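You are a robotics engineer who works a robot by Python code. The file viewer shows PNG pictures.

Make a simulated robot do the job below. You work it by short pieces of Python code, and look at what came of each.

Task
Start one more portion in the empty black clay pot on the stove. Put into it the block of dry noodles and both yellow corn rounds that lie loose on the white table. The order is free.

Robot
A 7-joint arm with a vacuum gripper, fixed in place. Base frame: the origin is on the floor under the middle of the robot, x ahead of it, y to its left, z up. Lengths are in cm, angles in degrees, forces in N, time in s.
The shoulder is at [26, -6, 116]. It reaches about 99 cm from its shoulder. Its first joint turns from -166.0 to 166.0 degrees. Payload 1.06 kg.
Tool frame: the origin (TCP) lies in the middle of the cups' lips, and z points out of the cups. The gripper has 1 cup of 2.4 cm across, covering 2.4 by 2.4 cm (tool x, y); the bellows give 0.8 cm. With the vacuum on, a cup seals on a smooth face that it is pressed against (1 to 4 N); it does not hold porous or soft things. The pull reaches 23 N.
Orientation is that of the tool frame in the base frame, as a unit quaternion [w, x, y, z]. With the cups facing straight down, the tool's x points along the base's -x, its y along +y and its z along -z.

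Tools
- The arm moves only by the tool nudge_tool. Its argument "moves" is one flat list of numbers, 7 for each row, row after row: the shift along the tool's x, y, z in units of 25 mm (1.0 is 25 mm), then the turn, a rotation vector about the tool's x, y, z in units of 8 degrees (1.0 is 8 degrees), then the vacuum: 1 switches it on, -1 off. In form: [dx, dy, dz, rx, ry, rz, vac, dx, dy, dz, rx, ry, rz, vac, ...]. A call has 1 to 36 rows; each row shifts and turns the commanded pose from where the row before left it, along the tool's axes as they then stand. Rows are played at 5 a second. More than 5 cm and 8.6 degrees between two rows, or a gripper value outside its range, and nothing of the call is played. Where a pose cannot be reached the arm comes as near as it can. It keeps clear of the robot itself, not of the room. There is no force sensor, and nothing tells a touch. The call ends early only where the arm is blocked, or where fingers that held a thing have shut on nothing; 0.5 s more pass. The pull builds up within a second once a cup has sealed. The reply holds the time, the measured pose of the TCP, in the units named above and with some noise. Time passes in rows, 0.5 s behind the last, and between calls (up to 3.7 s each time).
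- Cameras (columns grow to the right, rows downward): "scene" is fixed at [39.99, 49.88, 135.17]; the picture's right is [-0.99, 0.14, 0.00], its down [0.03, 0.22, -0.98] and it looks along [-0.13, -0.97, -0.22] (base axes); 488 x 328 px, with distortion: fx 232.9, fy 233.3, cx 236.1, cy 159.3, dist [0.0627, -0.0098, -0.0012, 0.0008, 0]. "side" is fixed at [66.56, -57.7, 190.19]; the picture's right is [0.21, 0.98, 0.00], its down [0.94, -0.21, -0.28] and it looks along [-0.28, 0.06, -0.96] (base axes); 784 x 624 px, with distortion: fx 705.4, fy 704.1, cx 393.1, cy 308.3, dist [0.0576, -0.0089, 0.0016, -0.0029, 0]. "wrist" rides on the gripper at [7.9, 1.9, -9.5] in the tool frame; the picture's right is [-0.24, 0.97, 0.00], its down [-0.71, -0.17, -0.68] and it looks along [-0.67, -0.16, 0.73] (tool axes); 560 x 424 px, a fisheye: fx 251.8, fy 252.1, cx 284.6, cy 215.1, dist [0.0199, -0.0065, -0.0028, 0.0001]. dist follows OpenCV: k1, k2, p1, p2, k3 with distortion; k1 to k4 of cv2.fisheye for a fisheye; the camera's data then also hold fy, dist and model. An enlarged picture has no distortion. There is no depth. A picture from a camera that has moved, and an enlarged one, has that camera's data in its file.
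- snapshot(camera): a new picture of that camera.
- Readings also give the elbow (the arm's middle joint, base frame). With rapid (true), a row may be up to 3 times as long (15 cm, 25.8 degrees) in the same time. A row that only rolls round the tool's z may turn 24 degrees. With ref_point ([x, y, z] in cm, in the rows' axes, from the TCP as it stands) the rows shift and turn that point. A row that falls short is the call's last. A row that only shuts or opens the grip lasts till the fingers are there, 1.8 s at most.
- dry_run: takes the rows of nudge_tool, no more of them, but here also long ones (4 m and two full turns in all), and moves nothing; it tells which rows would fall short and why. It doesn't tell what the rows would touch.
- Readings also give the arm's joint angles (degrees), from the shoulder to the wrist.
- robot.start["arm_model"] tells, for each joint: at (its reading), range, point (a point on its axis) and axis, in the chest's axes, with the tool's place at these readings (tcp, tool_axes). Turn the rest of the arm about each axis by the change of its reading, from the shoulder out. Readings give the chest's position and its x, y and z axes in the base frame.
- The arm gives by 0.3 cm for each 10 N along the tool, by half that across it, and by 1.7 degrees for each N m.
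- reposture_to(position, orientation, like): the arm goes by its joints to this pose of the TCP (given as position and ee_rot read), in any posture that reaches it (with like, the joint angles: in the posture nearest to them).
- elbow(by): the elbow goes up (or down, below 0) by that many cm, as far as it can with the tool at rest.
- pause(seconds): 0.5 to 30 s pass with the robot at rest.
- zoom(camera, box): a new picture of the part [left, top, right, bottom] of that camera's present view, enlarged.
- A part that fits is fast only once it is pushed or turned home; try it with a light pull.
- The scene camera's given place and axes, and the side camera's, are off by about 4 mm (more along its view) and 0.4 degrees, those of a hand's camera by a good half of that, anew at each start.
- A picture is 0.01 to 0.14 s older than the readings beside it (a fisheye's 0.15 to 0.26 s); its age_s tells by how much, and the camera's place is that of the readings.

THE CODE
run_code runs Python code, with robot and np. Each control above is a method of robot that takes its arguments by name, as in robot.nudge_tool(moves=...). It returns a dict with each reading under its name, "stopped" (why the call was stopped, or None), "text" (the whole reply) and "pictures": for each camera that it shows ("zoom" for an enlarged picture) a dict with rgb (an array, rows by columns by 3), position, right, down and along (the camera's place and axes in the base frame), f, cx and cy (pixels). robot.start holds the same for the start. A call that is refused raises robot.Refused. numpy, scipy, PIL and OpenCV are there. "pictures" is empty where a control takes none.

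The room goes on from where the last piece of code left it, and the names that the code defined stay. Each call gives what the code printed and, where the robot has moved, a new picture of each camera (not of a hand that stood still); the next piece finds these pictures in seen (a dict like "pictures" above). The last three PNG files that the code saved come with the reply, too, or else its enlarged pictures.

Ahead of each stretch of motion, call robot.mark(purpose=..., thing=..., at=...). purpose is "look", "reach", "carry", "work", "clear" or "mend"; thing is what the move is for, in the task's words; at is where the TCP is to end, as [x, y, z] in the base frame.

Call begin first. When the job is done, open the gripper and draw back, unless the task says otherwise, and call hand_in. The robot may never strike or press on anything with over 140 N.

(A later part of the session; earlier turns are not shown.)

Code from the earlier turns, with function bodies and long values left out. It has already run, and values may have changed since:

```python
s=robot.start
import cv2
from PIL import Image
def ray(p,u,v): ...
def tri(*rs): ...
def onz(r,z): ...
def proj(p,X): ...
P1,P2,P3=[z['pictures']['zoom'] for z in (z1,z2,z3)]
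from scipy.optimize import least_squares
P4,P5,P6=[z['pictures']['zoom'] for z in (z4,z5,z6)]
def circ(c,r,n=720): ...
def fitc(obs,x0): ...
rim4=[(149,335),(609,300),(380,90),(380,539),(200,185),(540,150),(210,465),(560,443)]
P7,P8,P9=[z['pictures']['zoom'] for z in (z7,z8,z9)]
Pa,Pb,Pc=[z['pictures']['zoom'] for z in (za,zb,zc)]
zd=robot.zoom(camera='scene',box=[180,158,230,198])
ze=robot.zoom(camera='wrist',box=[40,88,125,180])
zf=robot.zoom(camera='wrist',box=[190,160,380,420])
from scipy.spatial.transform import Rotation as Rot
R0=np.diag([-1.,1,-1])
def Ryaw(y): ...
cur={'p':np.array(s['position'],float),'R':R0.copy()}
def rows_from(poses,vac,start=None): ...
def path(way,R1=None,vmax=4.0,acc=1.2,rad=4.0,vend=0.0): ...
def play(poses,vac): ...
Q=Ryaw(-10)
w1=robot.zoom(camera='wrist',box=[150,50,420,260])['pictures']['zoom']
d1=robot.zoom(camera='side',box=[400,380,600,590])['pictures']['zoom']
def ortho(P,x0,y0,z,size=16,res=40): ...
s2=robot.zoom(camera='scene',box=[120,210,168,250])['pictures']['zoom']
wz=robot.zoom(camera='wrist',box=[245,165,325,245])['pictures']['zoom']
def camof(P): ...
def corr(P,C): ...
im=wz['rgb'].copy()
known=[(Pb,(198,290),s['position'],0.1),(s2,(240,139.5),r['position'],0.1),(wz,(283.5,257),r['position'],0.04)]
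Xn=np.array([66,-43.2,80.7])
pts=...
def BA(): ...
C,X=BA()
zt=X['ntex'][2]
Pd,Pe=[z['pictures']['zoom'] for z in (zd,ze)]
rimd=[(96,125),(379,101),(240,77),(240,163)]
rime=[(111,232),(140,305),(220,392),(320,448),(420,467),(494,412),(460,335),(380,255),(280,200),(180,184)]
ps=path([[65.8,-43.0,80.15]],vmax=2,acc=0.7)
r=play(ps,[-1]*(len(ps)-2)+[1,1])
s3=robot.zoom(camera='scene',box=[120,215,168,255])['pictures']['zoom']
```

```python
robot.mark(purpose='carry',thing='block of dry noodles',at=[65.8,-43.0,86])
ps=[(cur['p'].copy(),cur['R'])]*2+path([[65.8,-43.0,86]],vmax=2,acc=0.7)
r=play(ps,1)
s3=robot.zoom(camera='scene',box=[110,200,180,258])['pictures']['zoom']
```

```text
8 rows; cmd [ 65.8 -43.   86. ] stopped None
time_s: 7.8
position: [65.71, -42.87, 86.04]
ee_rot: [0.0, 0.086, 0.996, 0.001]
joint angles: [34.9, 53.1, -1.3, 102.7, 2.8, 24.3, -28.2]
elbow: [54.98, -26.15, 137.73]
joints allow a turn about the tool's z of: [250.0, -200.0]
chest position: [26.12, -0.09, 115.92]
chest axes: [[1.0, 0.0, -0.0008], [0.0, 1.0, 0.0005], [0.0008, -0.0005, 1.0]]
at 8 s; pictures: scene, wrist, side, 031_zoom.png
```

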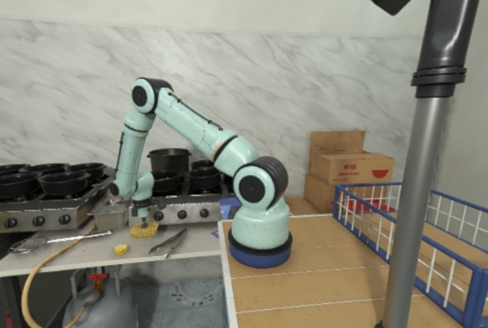

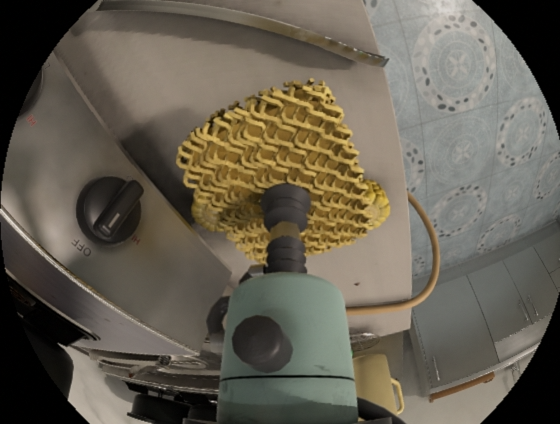

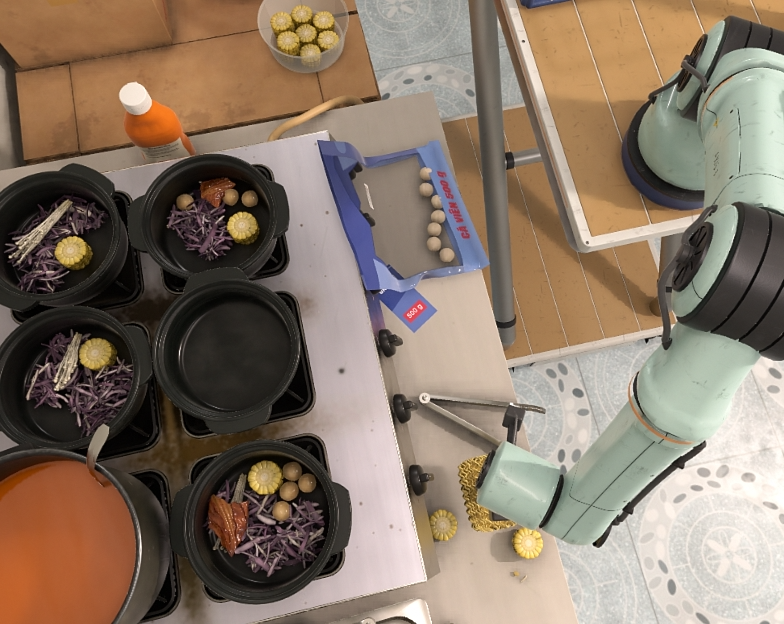

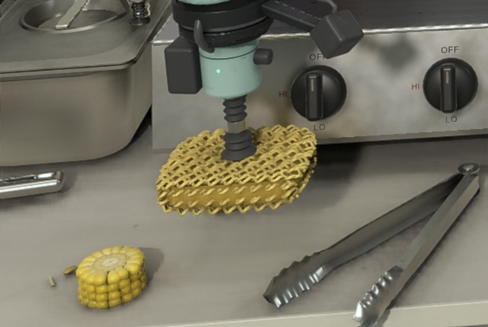

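```python
robot.mark(purpose='carry',thing='block of dry noodles',at=[40.8,-74.4,104])
ps=path([[65.8,-43.0,109],[40.8,-74.4,109],[40.8,-74.4,104]],vmax=3.5,acc=0.8,rad=[14,4.5])
r=play(ps,1)
w2=robot.zoom(camera='wrist',box=[110,20,460,330])['pictures']['zoom']
s4=robot.zoom(camera='scene',box=[172,140,236,198])['pictures']['zoom']
d4=robot.zoom(camera='side',box=[130,250,330,450])['pictures']['zoom']
```

```text
22 rows; cmd [ 40.8 -74.4 104. ] stopped None
time_s: 12.6
position: [40.59, -74.6, 104.14]
ee_rot: [0.0, 0.086, 0.996, -0.001]
joint angles: [72.3, 53.0, -0.1, 65.1, -0.1, 61.7, -62.4]
elbow: [36.62, -40.19, 137.6]
joints allow a turn about the tool's z of: [260.0, -140.0]
chest position: [26.11, -0.07, 115.96]
chest axes: [[1.0, -0.0001, -0.0007], [0.0001, 1.0, 0.0008], [0.0007, -0.0008, 1.0]]
at 13 s; pictures: scene, wrist, side, 034_zoom.png, 035_zoom.png, 036_zoom.png
```

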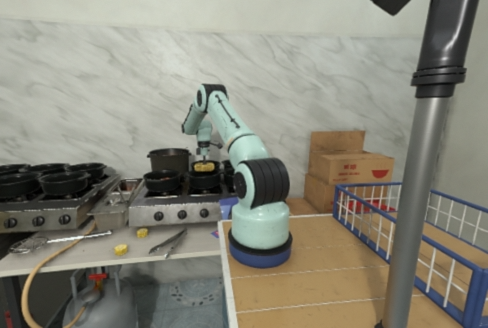

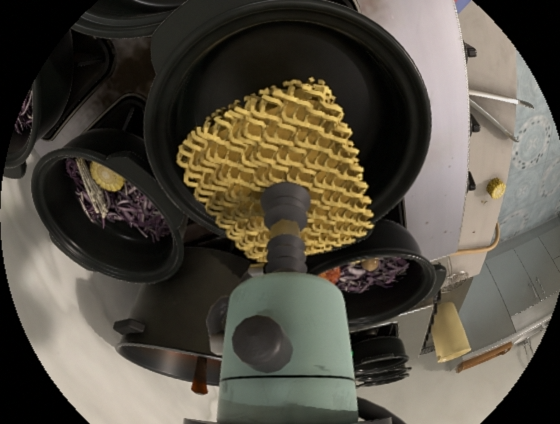

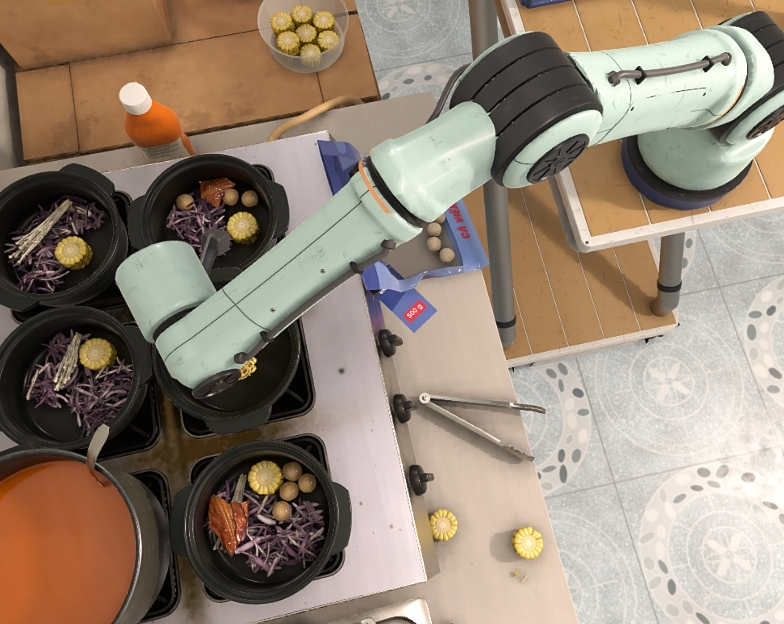

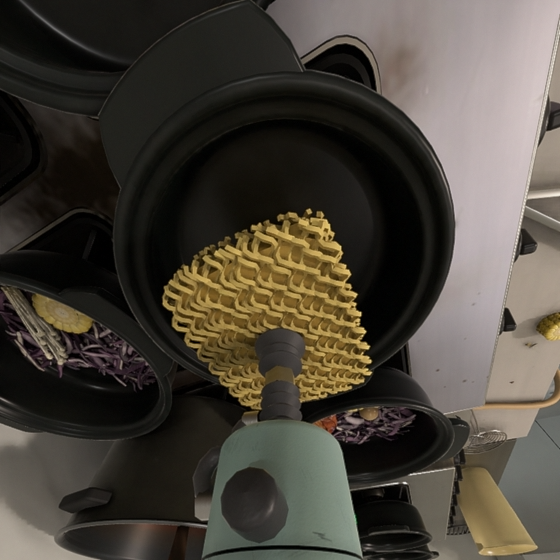

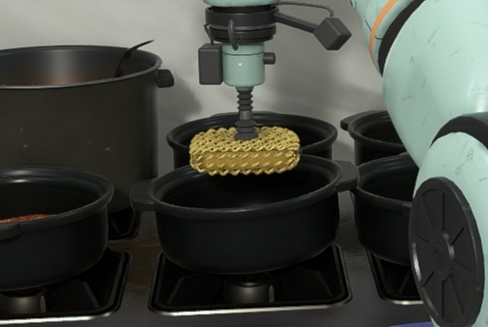

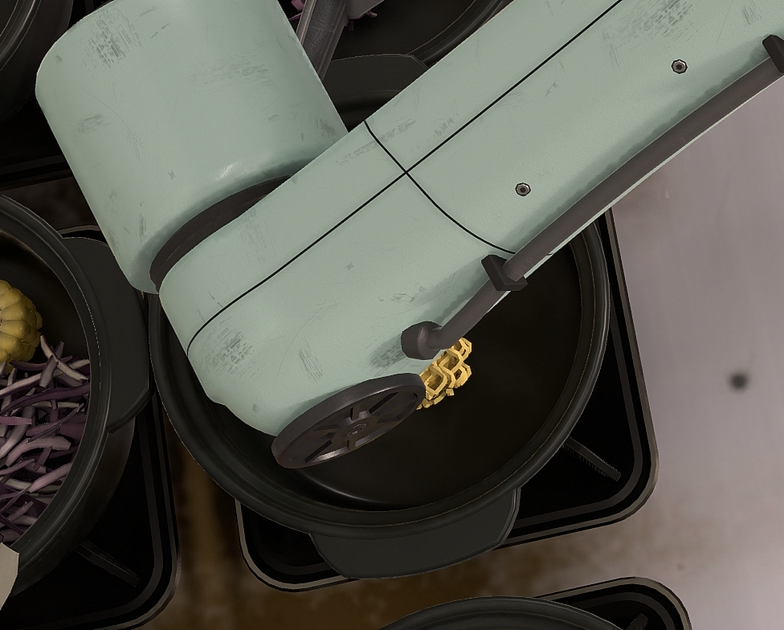

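```python
rimw=[(113,240),(454,235),(285,72),(140,325),(420,328),(400,110),(165,115)]
pot,res=fitc([(corr(P4,C),rim4[:5]),(corr(Pd,C),rimd),(corr(w2,C),rimw)],[41,-74,100,9.6]);print(pot,res)
print('corn in back pot',tri(ray(corr(w2,C),60,312),ray(corr(P9,C),93,356)))
print('corn in left pot',tri(ray(corr(P6,C),163,283),ray(corr(P9,C),238,229)))
def gam(im): return (255*(im/255.)**0.5).astype(np.uint8).copy()
ims=[]
for P in (Pd,Pe,P4,w2):
    im=gam(P['rgb'])
    for z,rr,col in [(pot[2],pot[3],(255,0,0)),(93.7,7.2,(0,255,0)),(93,7.8,(0,128,255))]:
        for uv in proj(corr(P,C),circ([pot[0],pot[1],z],rr,50)): cv2.circle(im,tuple(int(round(a)) for a in uv),1,col,-1)
    ims.append(im)
Image.fromarray(ims[0]).resize((976,654),Image.LANCZOS).save('a.png')
Image.fromarray(np.hstack([ims[1],ims[3]])).save('b.png');Image.fromarray(ims[2]).save('c.png')
```

```text
[ 40.67 -74.54  99.57   9.55] [2.2 3.2 2.5 1.1 0.4 2.4 3.9 3.3 4.  1.6 0.3 4.6 1.3 2.2 0.2 1.3]
corn in back pot (array([ 36.33, -92.36,  95.72]), [0.05, 0.05])
corn in left pot (array([ 22.15, -70.4 ,  95.64]), [0.1, 0.1])
at 13 s; pictures: a.png, b.png, c.png
```

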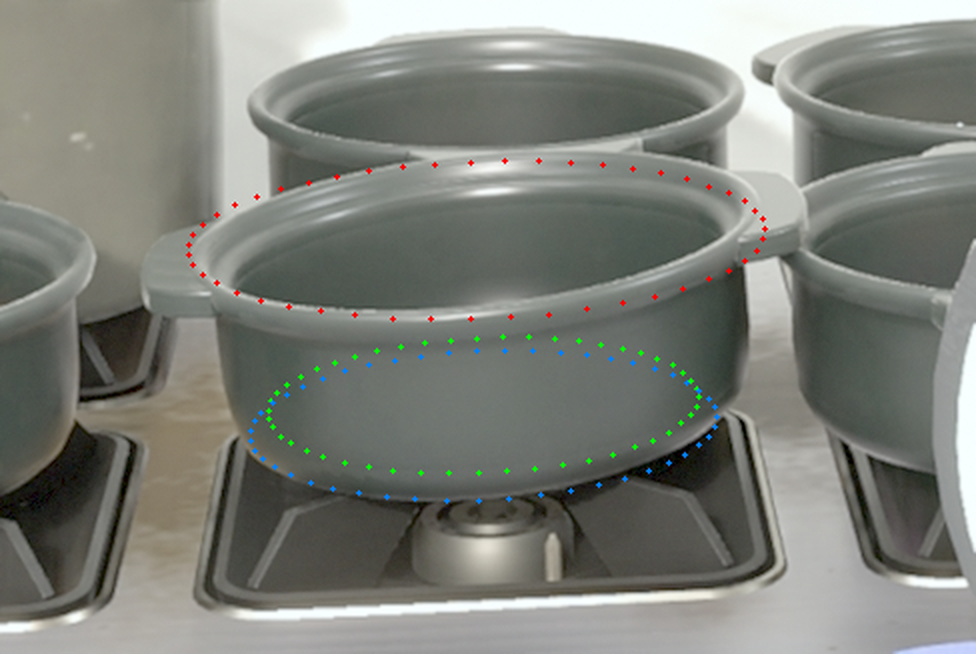

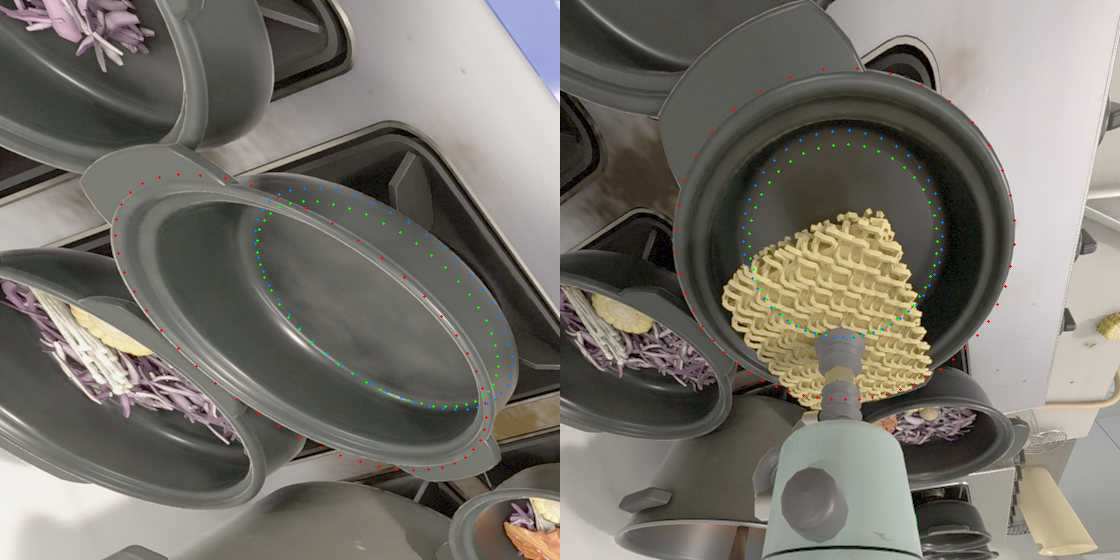

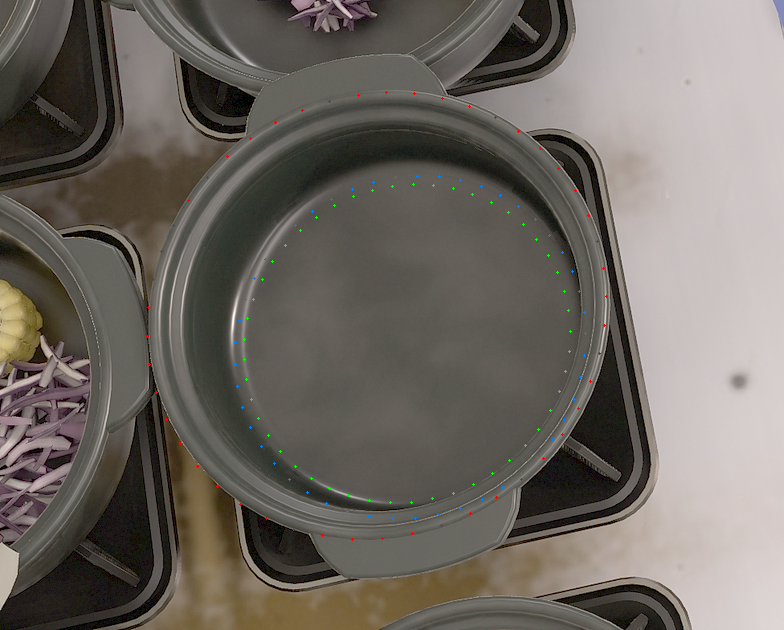

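```python
def tcirc(x,rr=None,dz=0,n=3000):
    Rm=Rot.from_rotvec([x[4],x[5],0],degrees=True).as_matrix()
    return circ([0,0,dz],rr or x[3],n)@Rm.T+x[:3]
obs=[(corr(P4,C),rim4[:5]+[(520,131),(230,484)]),(corr(Pd,C),[(96,130),(380,106),(240,77.5),(240,160),(160,93),(320,78)]),(corr(w2,C),rimw),(corr(Pe,C),[(111,232),(180,184),(494,412),(320,446),(220,391)])]
def f(x):
    out=[]
    for P,pp in obs:
        q=proj(P,tcirc(x));dist=np.linalg.norm(x[:3]-P['position'])
        for pt in pp: out.append(cv2.pointPolygonTest(q.astype(np.float32),tuple(map(float,pt)),True)*dist/P['f'])
    return out
rr=least_squares(f,[40.7,-74.5,99.7,9.55,0.5,3],diff_step=None,x_scale=1,jac=lambda x:np.stack([(np.array(f(x+e*0.05))-np.array(f(x-e*0.05)))/0.1 for e in np.eye(6)],1))
print(rr.x.round(2),np.round(rr.fun,2));potx=rr.x
# neighbour rim for comparison
print(fitc([(corr(Pd,C),[(124,53),(372,44),(248,17)]),(corr(P9,C),[(70,310),(75,455),(-5,385)]),(corr(w2,C),[(172,395),(100,438),(0,423)])],[40,-94,99.5,9.55]))
```

```text
[ 40.81 -74.35  99.67   9.46  -1.41   3.99] [-0.08  0.   -0.08  0.04 -0.   -0.04  0.27  0.14 -0.1   0.06  0.09  0.12
  0.09 -0.12  0.06  0.   -0.02 -0.07  0.02 -0.42  0.23  0.35 -0.18 -0.14
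 -0.18]
(array([ 39.95, -94.53,  99.7 ,   9.44]), array([0.2, 1.4, 0.6, 1.2, 3. , 3.4, 1.3, 3.7, 5.3]))
at 13 s; pictures: none, as the robot has not moved
```

```python
Qt=Rot.from_rotvec([-0.8,3.6,0],degrees=True).as_matrix()@Q
robot.mark(purpose='carry',thing='block of dry noodles',at=[40.6,-74.4,96.3])
r=play(path([[40.7,-74.35,96.3]],Qt,vmax=1.8,acc=0.6),1)
w3=robot.zoom(camera='wrist',box=[110,20,460,330])['pictures']['zoom']
s5=robot.zoom(camera='scene',box=[180,158,230,198])['pictures']['zoom']
Image.fromarray(gam(w3['rgb'])).save('a.png');Image.fromarray(np.vstack([s5['rgb'],Pd['rgb']])).save('b.png')
```

```text
7 rows; cmd [ 40.7  -74.35  96.3 ] stopped None
time_s: 14.5
position: [40.5, -74.35, 96.38]
ee_rot: [-0.033, 0.087, 0.996, -0.009]
joint angles: [70.1, 58.8, -2.4, 66.9, -2.1, 54.9, -60.2]
elbow: [38.49, -40.91, 134.06]
joints allow a turn about the tool's z of: [260.0, -140.0]
chest position: [26.11, -0.06, 115.96]
chest axes: [[1.0, 0.0, -0.0007], [0.0, 1.0, 0.0007], [0.0007, -0.0007, 1.0]]
at 14 s; pictures: scene, wrist, side, a.png, b.png
```

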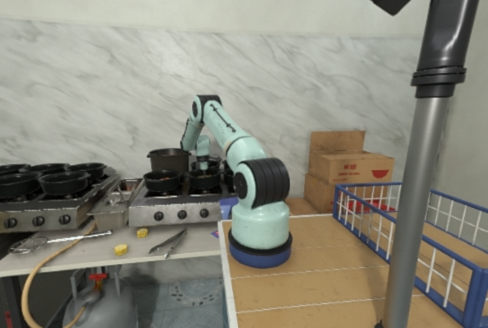

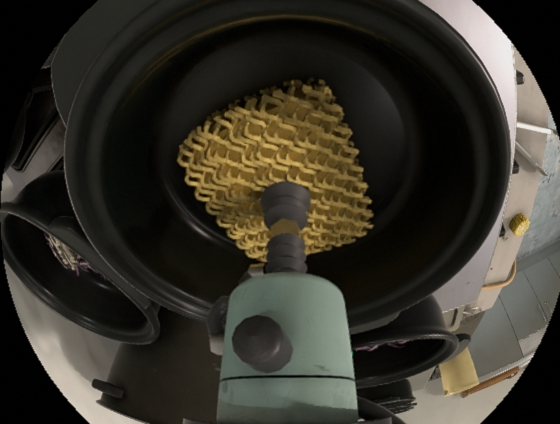

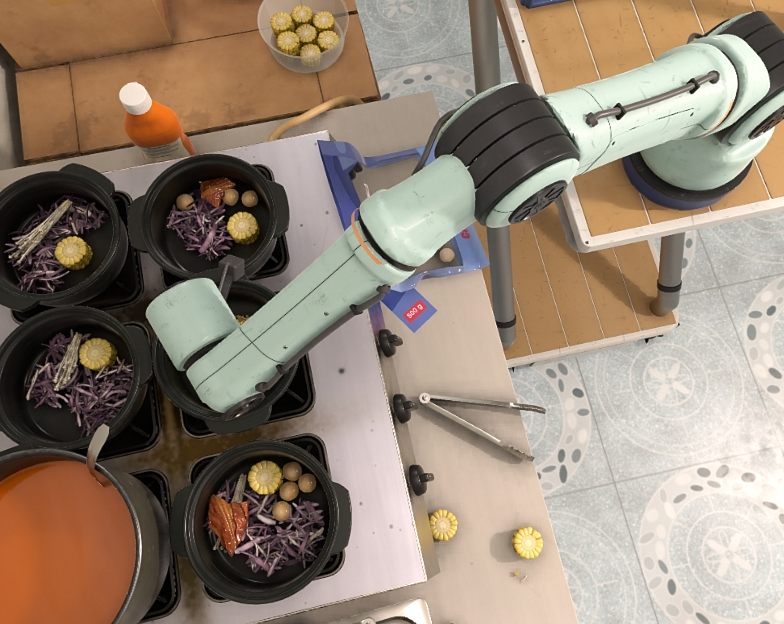

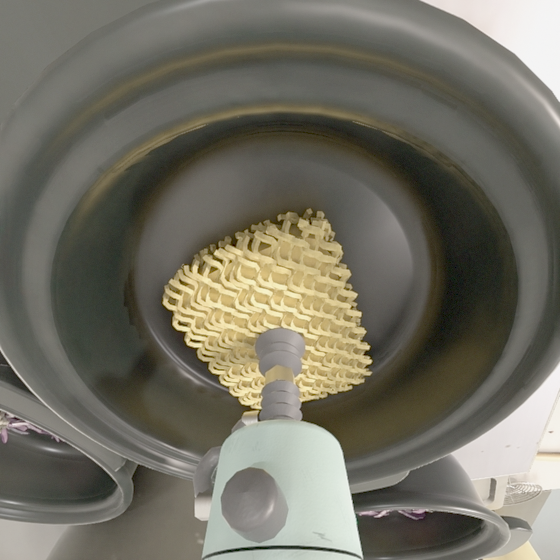

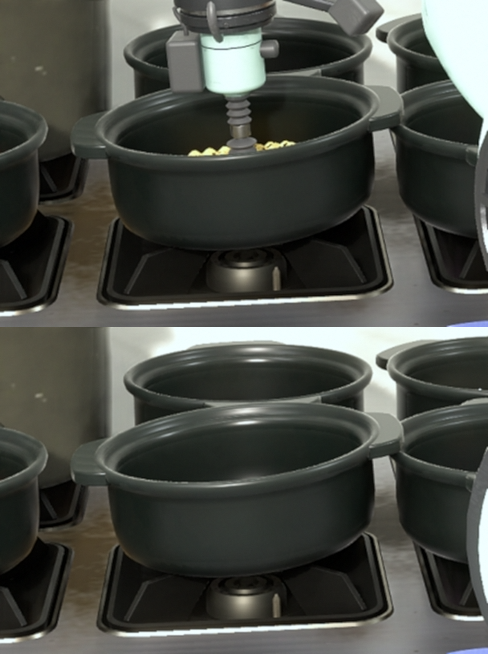

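```python
robot.mark(purpose='carry',thing='block of dry noodles',at=[40.6,-74.35,95.95])
r=play([(np.array([40.69,-74.35,96.1]),Qt),(np.array([40.68,-74.35,95.92]),Qt)],1)
```

```text
2 rows; cmd [ 40.68 -74.35  95.92] stopped None
time_s: 15.2
position: [40.51, -74.58, 96.38]
ee_rot: [-0.033, 0.087, 0.996, -0.009]
joint angles: [70.1, 58.9, -2.4, 67.0, -2.1, 54.7, -60.2]
elbow: [38.74, -41.56, 134.05]
joints allow a turn about the tool's z of: [260.0, -140.0]
chest position: [26.11, -0.04, 115.97]
chest axes: [[1.0, 0.0, -0.0007], [0.0, 1.0, 0.0005], [0.0007, -0.0005, 1.0]]
at 15 s; pictures: scene, wrist, side
```

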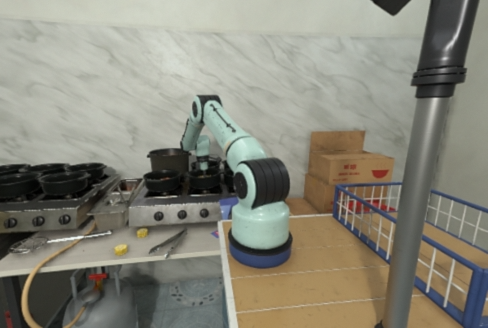

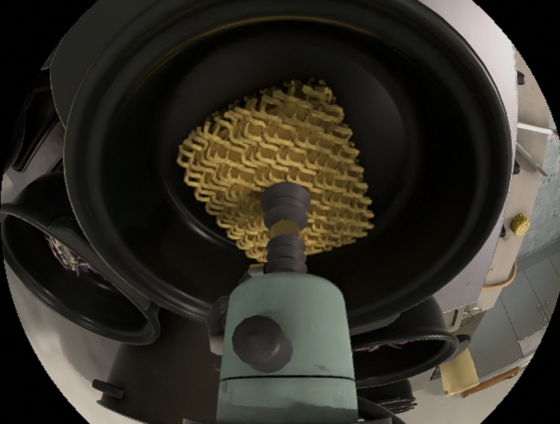

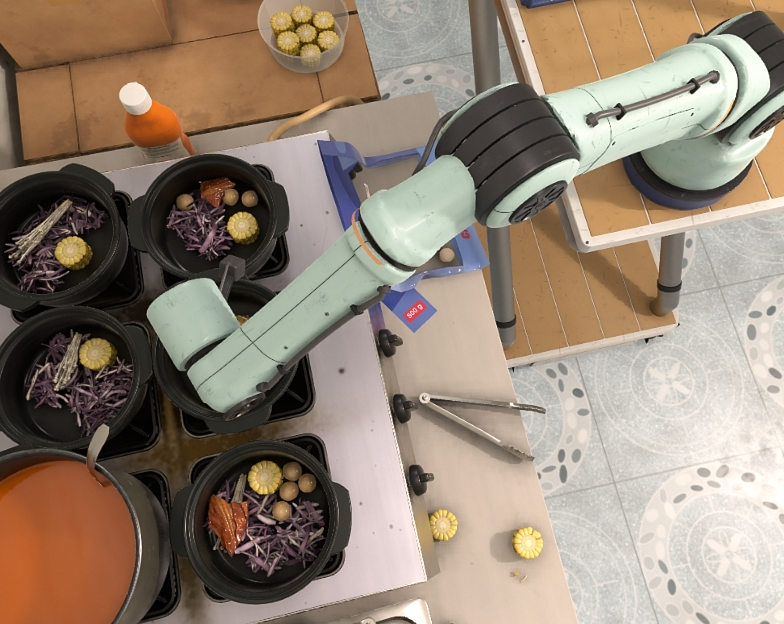

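```python
robot.mark(purpose='clear',thing='block of dry noodles',at=[42.5,-72.5,104.5])
ps=[(np.array([40.69,-74.35,96.1]),Qt),(np.array([40.7,-74.35,96.25]),Qt),(np.array([40.7,-74.35,96.35]),Qt)]
sv=dict(cur);cur['p']=ps[-1][0]
ps+=path([[40.9,-74.3,100.5],[42.5,-72.5,104.5]],Q,vmax=3,acc=0.9,rad=3);cur.update(sv)
r=play(ps,-1)
w4=robot.zoom(camera='wrist',box=[130,0,420,260])['pictures']['zoom']
```

```text
9 rows; cmd [ 42.5 -72.5 104.5] stopped None
time_s: 17.5
position: [42.49, -72.42, 104.4]
ee_rot: [0.0, 0.087, 0.996, -0.001]
joint angles: [70.1, 50.3, -0.5, 69.7, 0.4, 59.8, -60.7]
elbow: [37.7, -38.41, 139.55]
joints allow a turn about the tool's z of: [260.0, -140.0]
chest position: [26.11, -0.22, 115.88]
chest axes: [[1.0, 0.0, -0.0009], [0.0, 1.0, 0.0015], [0.0009, -0.0015, 1.0]]
at 17 s; pictures: scene, wrist, side, 045_zoom.png
```

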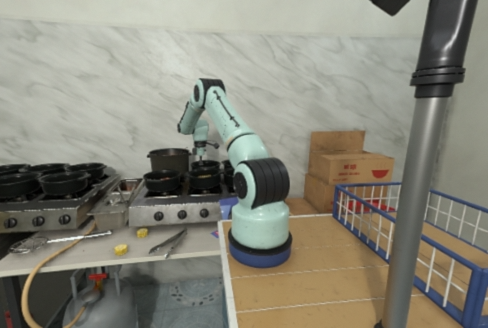

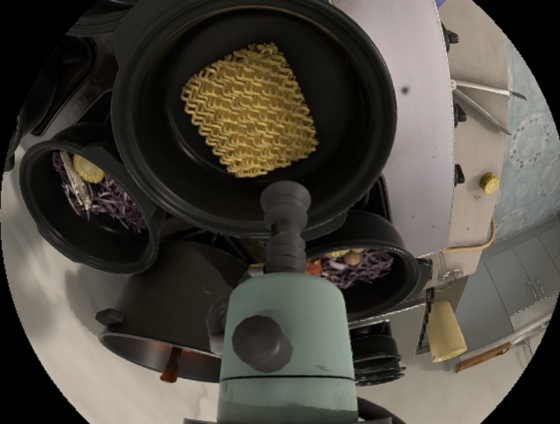

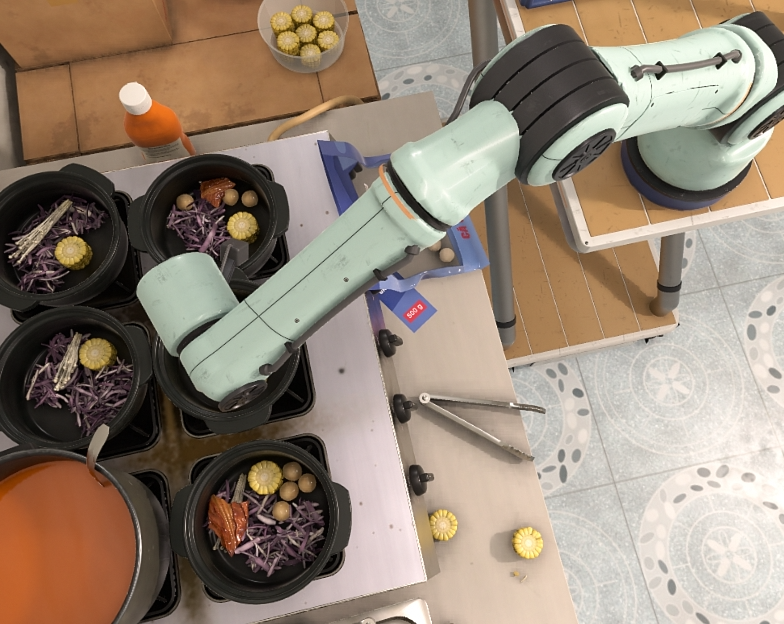

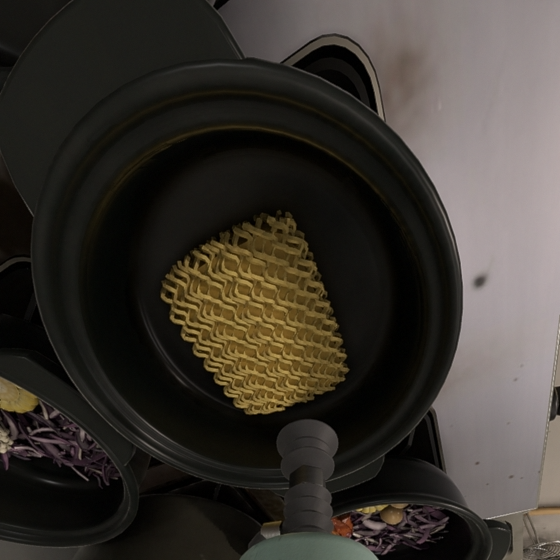

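```python
robot.mark(purpose='reach',thing='yellow corn round near the table edge',at=[73.8,-39.15,83.5])
r=play(path([[73.85,-39.1,104.5],[73.85,-39.1,83.5]],Q,vmax=4,acc=1.1,rad=17),-1)
w5=robot.zoom(camera='wrist',box=[220,100,350,230])['pictures']['zoom']
im=w5['rgb'].copy()
for uv in proj(corr(w5,C),np.vstack([circ(X['cornA'],2.3,40),X['cornA']])): cv2.circle(im,tuple(int(round(a)) for a in uv),2,(255,0,0),-1)
Image.fromarray(im).save('a.png')
d5=robot.zoom(camera='side',box=[130,250,330,450])['pictures']['zoom']
Image.fromarray(np.hstack([ortho(corr(w4,C),40.5,-74.5,96.4,22,25),ortho(corr(d5,C),40.5,-74.5,96.4,22,25)])).save('b.png')
```

```text
19 rows; cmd [ 73.85 -39.1   83.5 ] stopped None
time_s: 21.9
position: [73.85, -39.03, 83.47]
ee_rot: [0.0, 0.087, 0.996, -0.002]
joint angles: [26.5, 58.7, -1.9, 93.6, 3.2, 27.5, -20.4]
elbow: [59.52, -22.78, 134.18]
joints allow a turn about the tool's z of: [230.0, -210.0]
chest position: [26.11, -0.03, 115.86]
chest axes: [[1.0, 0.0, -0.0012], [0.0, 1.0, 0.0009], [0.0012, -0.0009, 1.0]]
at 22 s; pictures: scene, wrist, side, a.png, b.png
```

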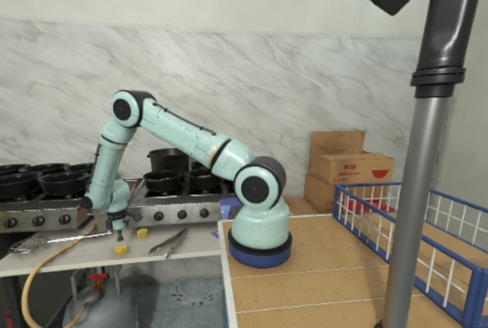

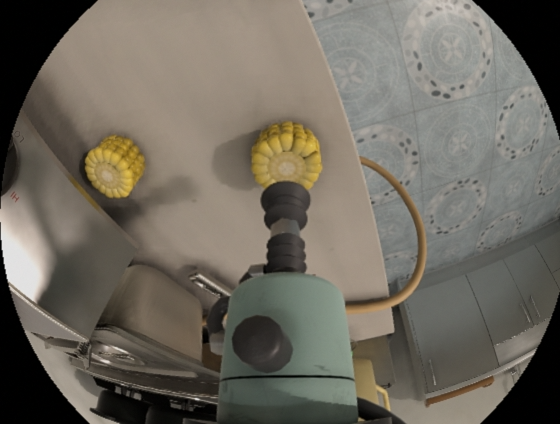

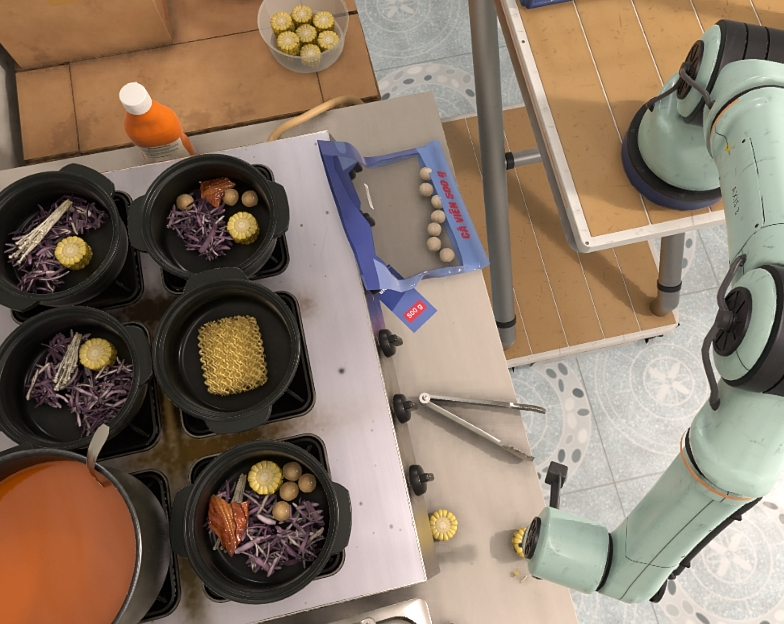

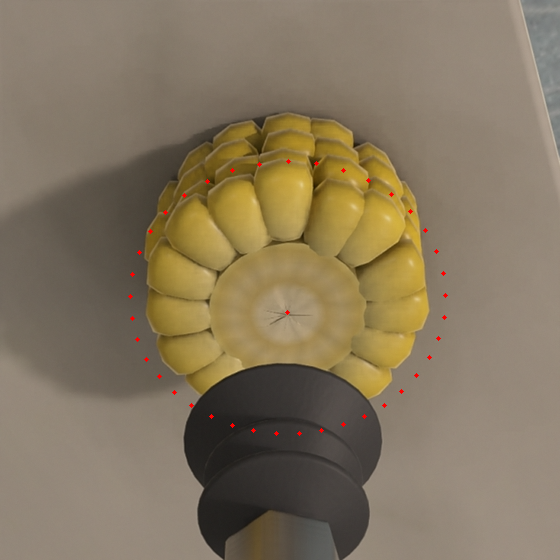

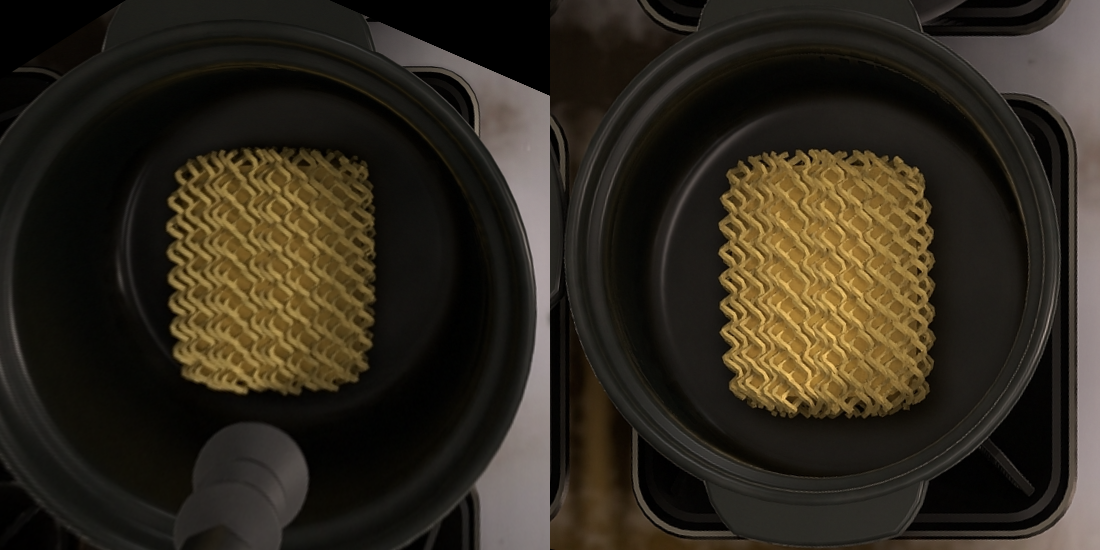

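```python
robot.mark(purpose='reach',thing='yellow corn round near the table edge',at=[73.83,-39.15,80.3])
ps=path([[73.85,-39.17,80.0]],vmax=1.5,acc=0.6)
ps+=[ps[-1]]*2
r=play(ps,[-1]*(len(ps)-4)+[1]*4)
zA=r['position'][2]
robot.mark(purpose='carry',thing='yellow corn round near the table edge',at=[73.8,-39.2,84.5])
r=play(path([[73.85,-39.17,84.5]],vmax=2,acc=0.8),1)
s6=robot.zoom(camera='scene',box=[95,208,165,266])['pictures']['zoom']
```

```text
7 rows; cmd [ 73.85 -39.17  80.  ] stopped None
time_s: 23.4
position: [73.86, -39.17, 80.38]
ee_rot: [0.0, 0.088, 0.996, -0.002]
joint angles: [26.9, 62.6, -1.6, 91.8, 3.0, 25.6, -20.4]
elbow: [60.09, -23.41, 131.21]
joints allow a turn about the tool's z of: [230.0, -210.0]
chest position: [26.06, 0.02, 115.87]
chest axes: [[1.0, 0.0, -0.0008], [0.0, 1.0, 0.0004], [0.0008, -0.0004, 1.0]]
5 rows; cmd [ 73.85 -39.17  84.5 ] stopped None
time_s: 24.8
position: [73.74, -39.11, 84.45]
ee_rot: [-0.001, 0.087, 0.996, -0.001]
joint angles: [26.6, 57.7, -1.9, 94.0, 3.1, 28.3, -20.4]
elbow: [59.33, -22.69, 134.69]
joints allow a turn about the tool's z of: [230.0, -200.0]
chest position: [26.07, 0.02, 115.87]
chest axes: [[1.0, 0.0, -0.0009], [0.0, 1.0, 0.0004], [0.0009, -0.0004, 1.0]]
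at 25 s; pictures: scene, wrist, side, 053_zoom.png
```

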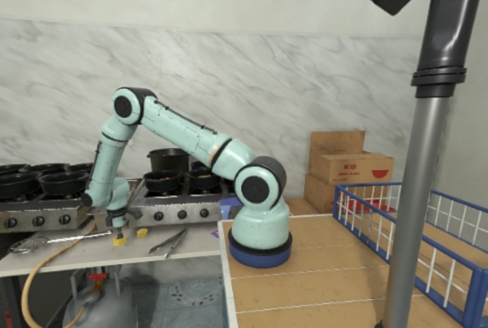

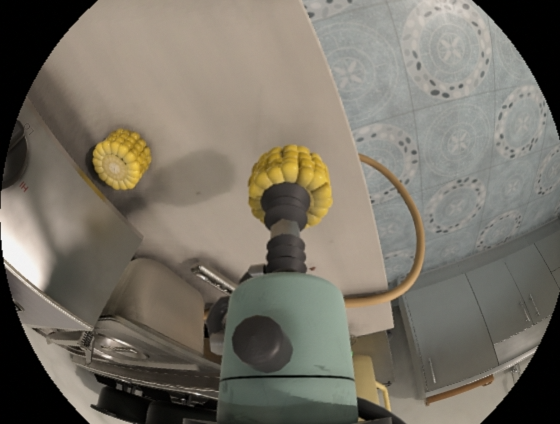

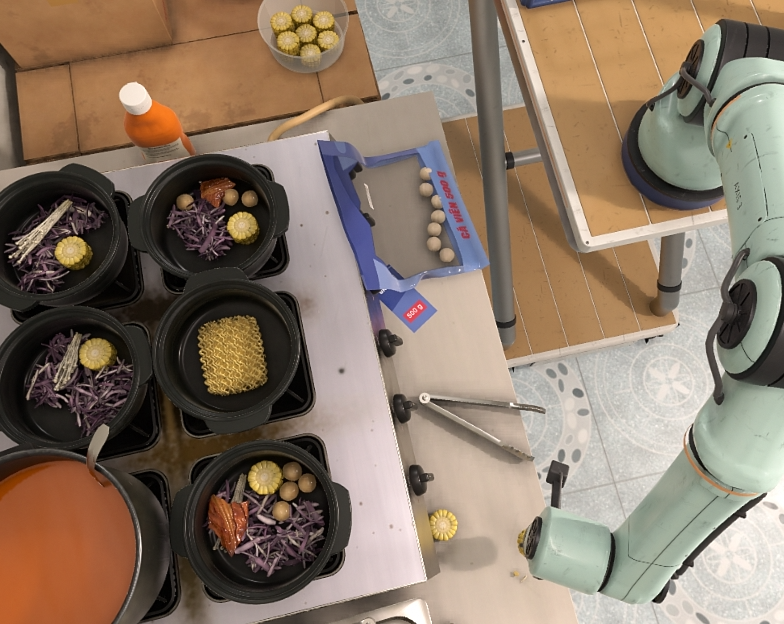

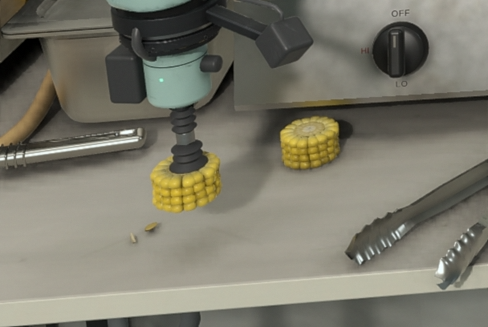

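```python
robot.mark(purpose='carry',thing='yellow corn round near the table edge',at=[38.25,-74.45,98.9])
ps=path([[73.85,-39.17,108],[38.6,-74.4,108],[38.35,-74.4,99.3]],Qt,vmax=3.6,acc=0.8,rad=[17,6])
ps+=[(np.array([38.33,-74.4,99.0]),Qt),(np.array([38.32,-74.4,98.75]),Qt)]
r=play(ps,1)
w6=robot.zoom(camera='wrist',box=[150,70,420,320])['pictures']['zoom']
s7=robot.zoom(camera='scene',box=[180,158,230,198])['pictures']['zoom']
```

```text
27 rows; cmd [ 38.32 -74.4   98.75] stopped None
time_s: 30.7
position: [38.19, -74.56, 98.89]
ee_rot: [-0.028, 0.086, 0.996, -0.011]
joint angles: [71.8, 56.1, -3.0, 68.2, -1.2, 55.7, -62.8]
elbow: [37.12, -40.8, 135.71]
joints allow a turn about the tool's z of: [260.0, -140.0]
chest position: [26.04, -0.12, 115.99]
chest axes: [[1.0, 0.0, -0.0007], [0.0, 1.0, 0.0006], [0.0007, -0.0006, 1.0]]
at 31 s; pictures: scene, wrist, side, 056_zoom.png, 057_zoom.png
```

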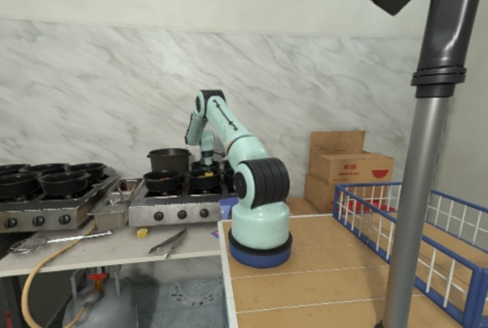

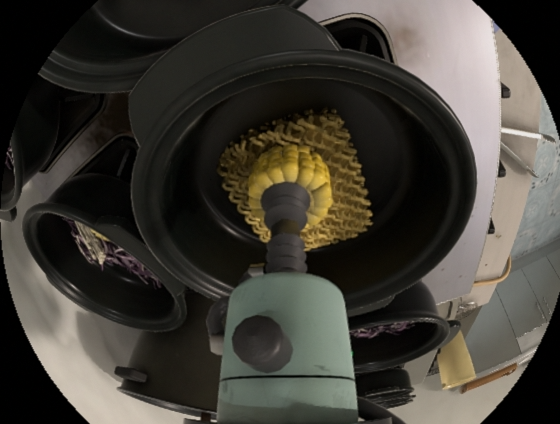

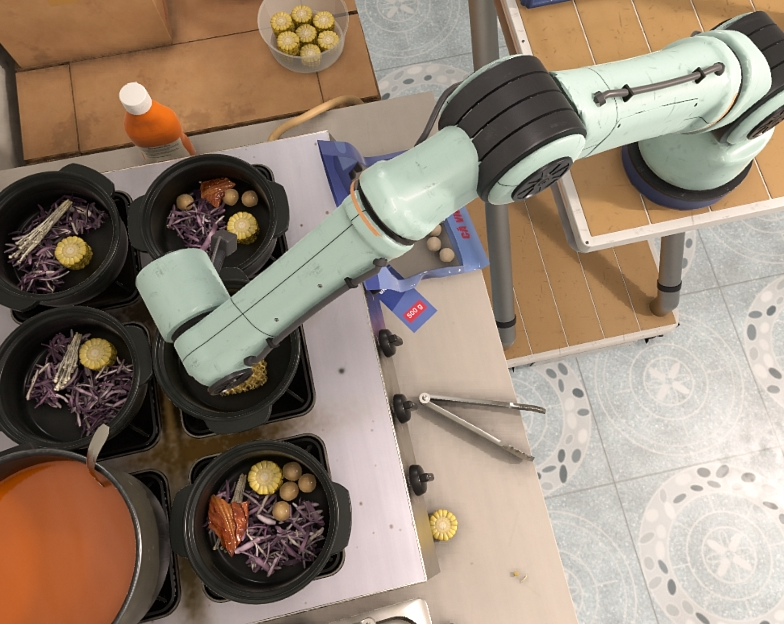

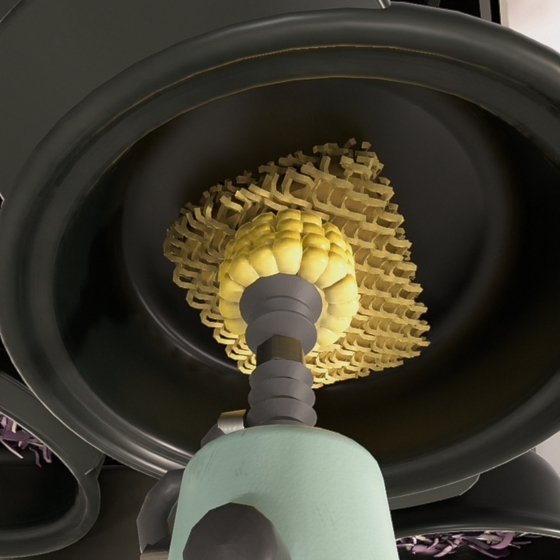

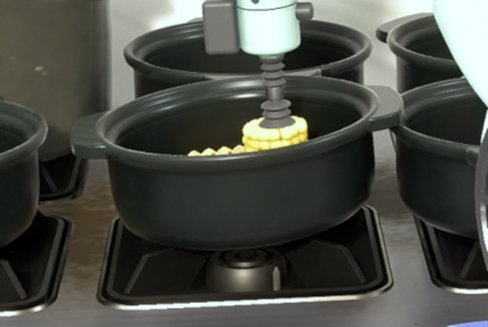

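```python
robot.mark(purpose='clear',thing='yellow corn round near the table edge',at=[40.2,-72.8,105])
ps=[(np.array([38.32,-74.4,98.78]),Qt),(np.array([38.32,-74.4,98.82]),Qt),(np.array([38.33,-74.4,98.9]),Qt)]
sv=dict(cur);cur['p']=ps[-1][0]
ps+=path([[38.5,-74.35,102],[40.2,-72.8,105]],Q,vmax=3,acc=0.9,rad=2);cur.update(sv)
r=play(ps,-1)
Pf=corr(zf['pictures']['zoom'],C)
for uv in [(139,300),(141,355),(146,265),(165,242),(183,237),(220,182),(203,212),(150,410)]:
    o,d=ray(Pf,*uv);o=R0.T@(o-np.array(s['position']));d=R0.T@d
    print(uv,[(o+d*(x-o[0])/d[0]).round(2) for x in (0,-1.5)])
print('box',[Q.T@(onz(ray(corr(d1,C),*uv),95.4)-np.array([65.95,-43.38,85.9])) for uv in [(363,432),(420,434)]])
print('stove top corner',tri(ray(corr(P1,C),198,603),ray(corr(P2,C),147,18)))
print('knob',[onz(ray(corr(P7,C),*uv),86.5) for uv in [(131,180),(60,272),(90,245)]])
w7=robot.zoom(camera='wrist',box=[170,220,310,380])['pictures']['zoom']
```

```text
9 rows; cmd [ 40.2 -72.8 105. ] stopped None
time_s: 33.4
position: [40.31, -72.88, 105.14]
ee_rot: [-0.003, 0.085, 0.996, -0.001]
joint angles: [71.6, 49.7, -1.3, 69.9, 0.8, 60.3, -63.0]
elbow: [36.6, -38.51, 139.57]
joints allow a turn about the tool's z of: [260.0, -140.0]
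chest position: [26.12, -0.23, 115.93]
chest axes: [[1.0, 0.0, -0.0009], [0.0, 1.0, 0.0015], [0.0009, -0.0015, 1.0]]
(139, 300) [array([ 0.  , -3.3 , -6.07]), array([-1.5 , -4.22, -5.43])]
(141, 355) [array([ 0.  , -3.  , -7.05]), array([-1.5 , -3.86, -6.61])]
(146, 265) [array([ 0.  , -3.33, -5.36]), array([-1.5 , -4.25, -4.58])]
(165, 242) [array([ 0.  , -2.99, -4.88]), array([-1.5 , -3.85, -4.01])]
(183, 237) [array([ 0.  , -2.58, -4.81]), array([-1.5 , -3.36, -3.94])]
(220, 182) [array([ 0.  , -1.87, -3.49]), array([-1.5 , -2.51, -2.36])]
(203, 212) [array([ 0.  , -2.2 , -4.25]), array([-1.5 , -2.9 , -3.27])]
(150, 410) [array([ 0.  , -2.63, -7.87]), array([-1.5 , -3.41, -7.59])]
box [array([-3.94700601, -1.71059742, -9.5       ]), array([-4.13329041,  0.68819355, -9.5       ])]
stove top corner (array([ 74.81, -55.23,  89.92]), [0.01, 0.01])
knob [array([ 62.01, -50.87,  86.5 ]), array([ 64.1 , -53.47,  86.5 ]), array([ 63.54, -52.45,  86.5 ])]
at 33 s; pictures: scene, wrist, side, 060_zoom.png
```

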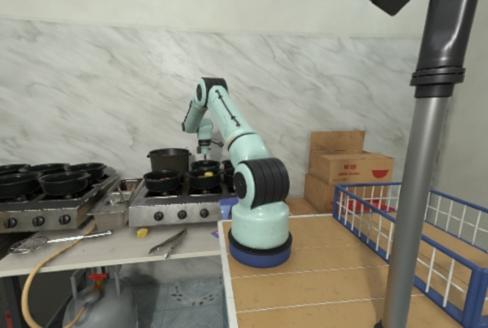

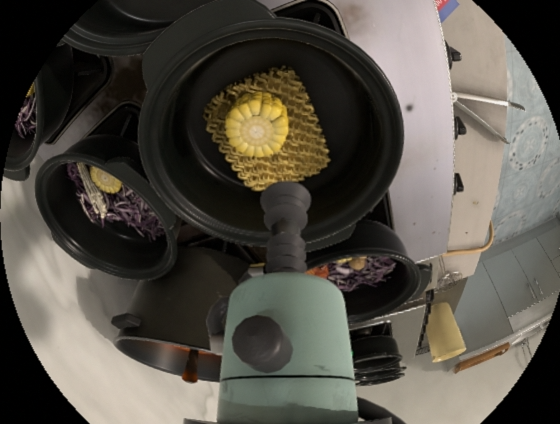

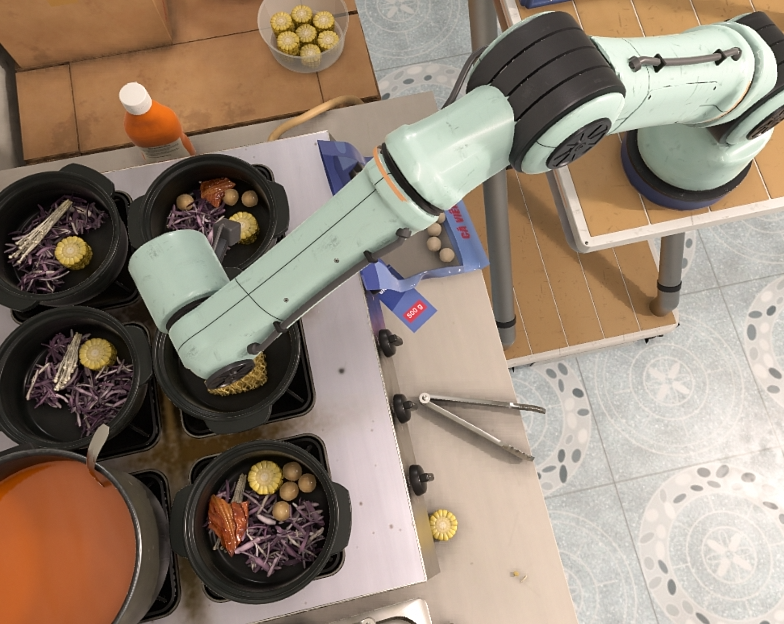

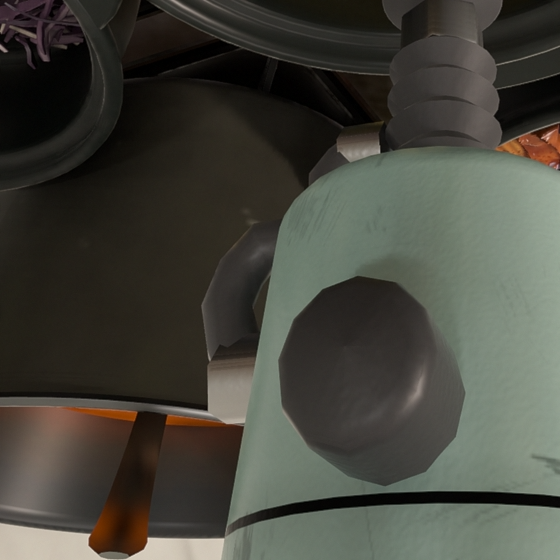

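```python
QB=Rot.from_rotvec([-6,0,0],degrees=True).as_matrix()@Q
robot.mark(purpose='reach',thing='yellow corn round by the stove',at=[68.75,-50.2,83.5])
r=play(path([[68.78,-47.9,105],[68.78,-50.2,83.5]],QB,vmax=4,acc=1.0,rad=13),-1)
w8=robot.zoom(camera='wrist',box=[220,100,350,230])['pictures']['zoom']
im=w8['rgb'].copy()
for uv in proj(corr(w8,C),np.vstack([circ(X['cornB'],2.1,40),X['cornB']])): cv2.circle(im,tuple(int(round(a)) for a in uv),2,(255,0,0),-1)
Image.fromarray(im).save('a.png')
d6=robot.zoom(camera='side',box=[130,250,330,450])['pictures']['zoom']
Image.fromarray(ortho(corr(d6,C),40.5,-74.5,98.9,22,25)).save('b.png')
Image.fromarray(robot.zoom(camera='side',box=[370,440,520,580])['pictures']['zoom']['rgb']).save('c.png')
```

```text
18 rows; cmd [ 68.78 -50.2   83.5 ] stopped None
time_s: 38.1
position: [68.89, -50.32, 83.67]
ee_rot: [0.003, 0.086, 0.995, -0.052]
joint angles: [34.2, 60.8, -5.8, 89.7, 0.6, 26.0, -27.4]
elbow: [57.2, -27.68, 132.96]
joints allow a turn about the tool's z of: [240.0, -200.0]
chest position: [26.16, -0.18, 115.93]
chest axes: [[1.0, 0.0, -0.0012], [0.0, 1.0, 0.001], [0.0012, -0.001, 1.0]]
at 38 s; pictures: scene, wrist, side, a.png, b.png, c.png
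```

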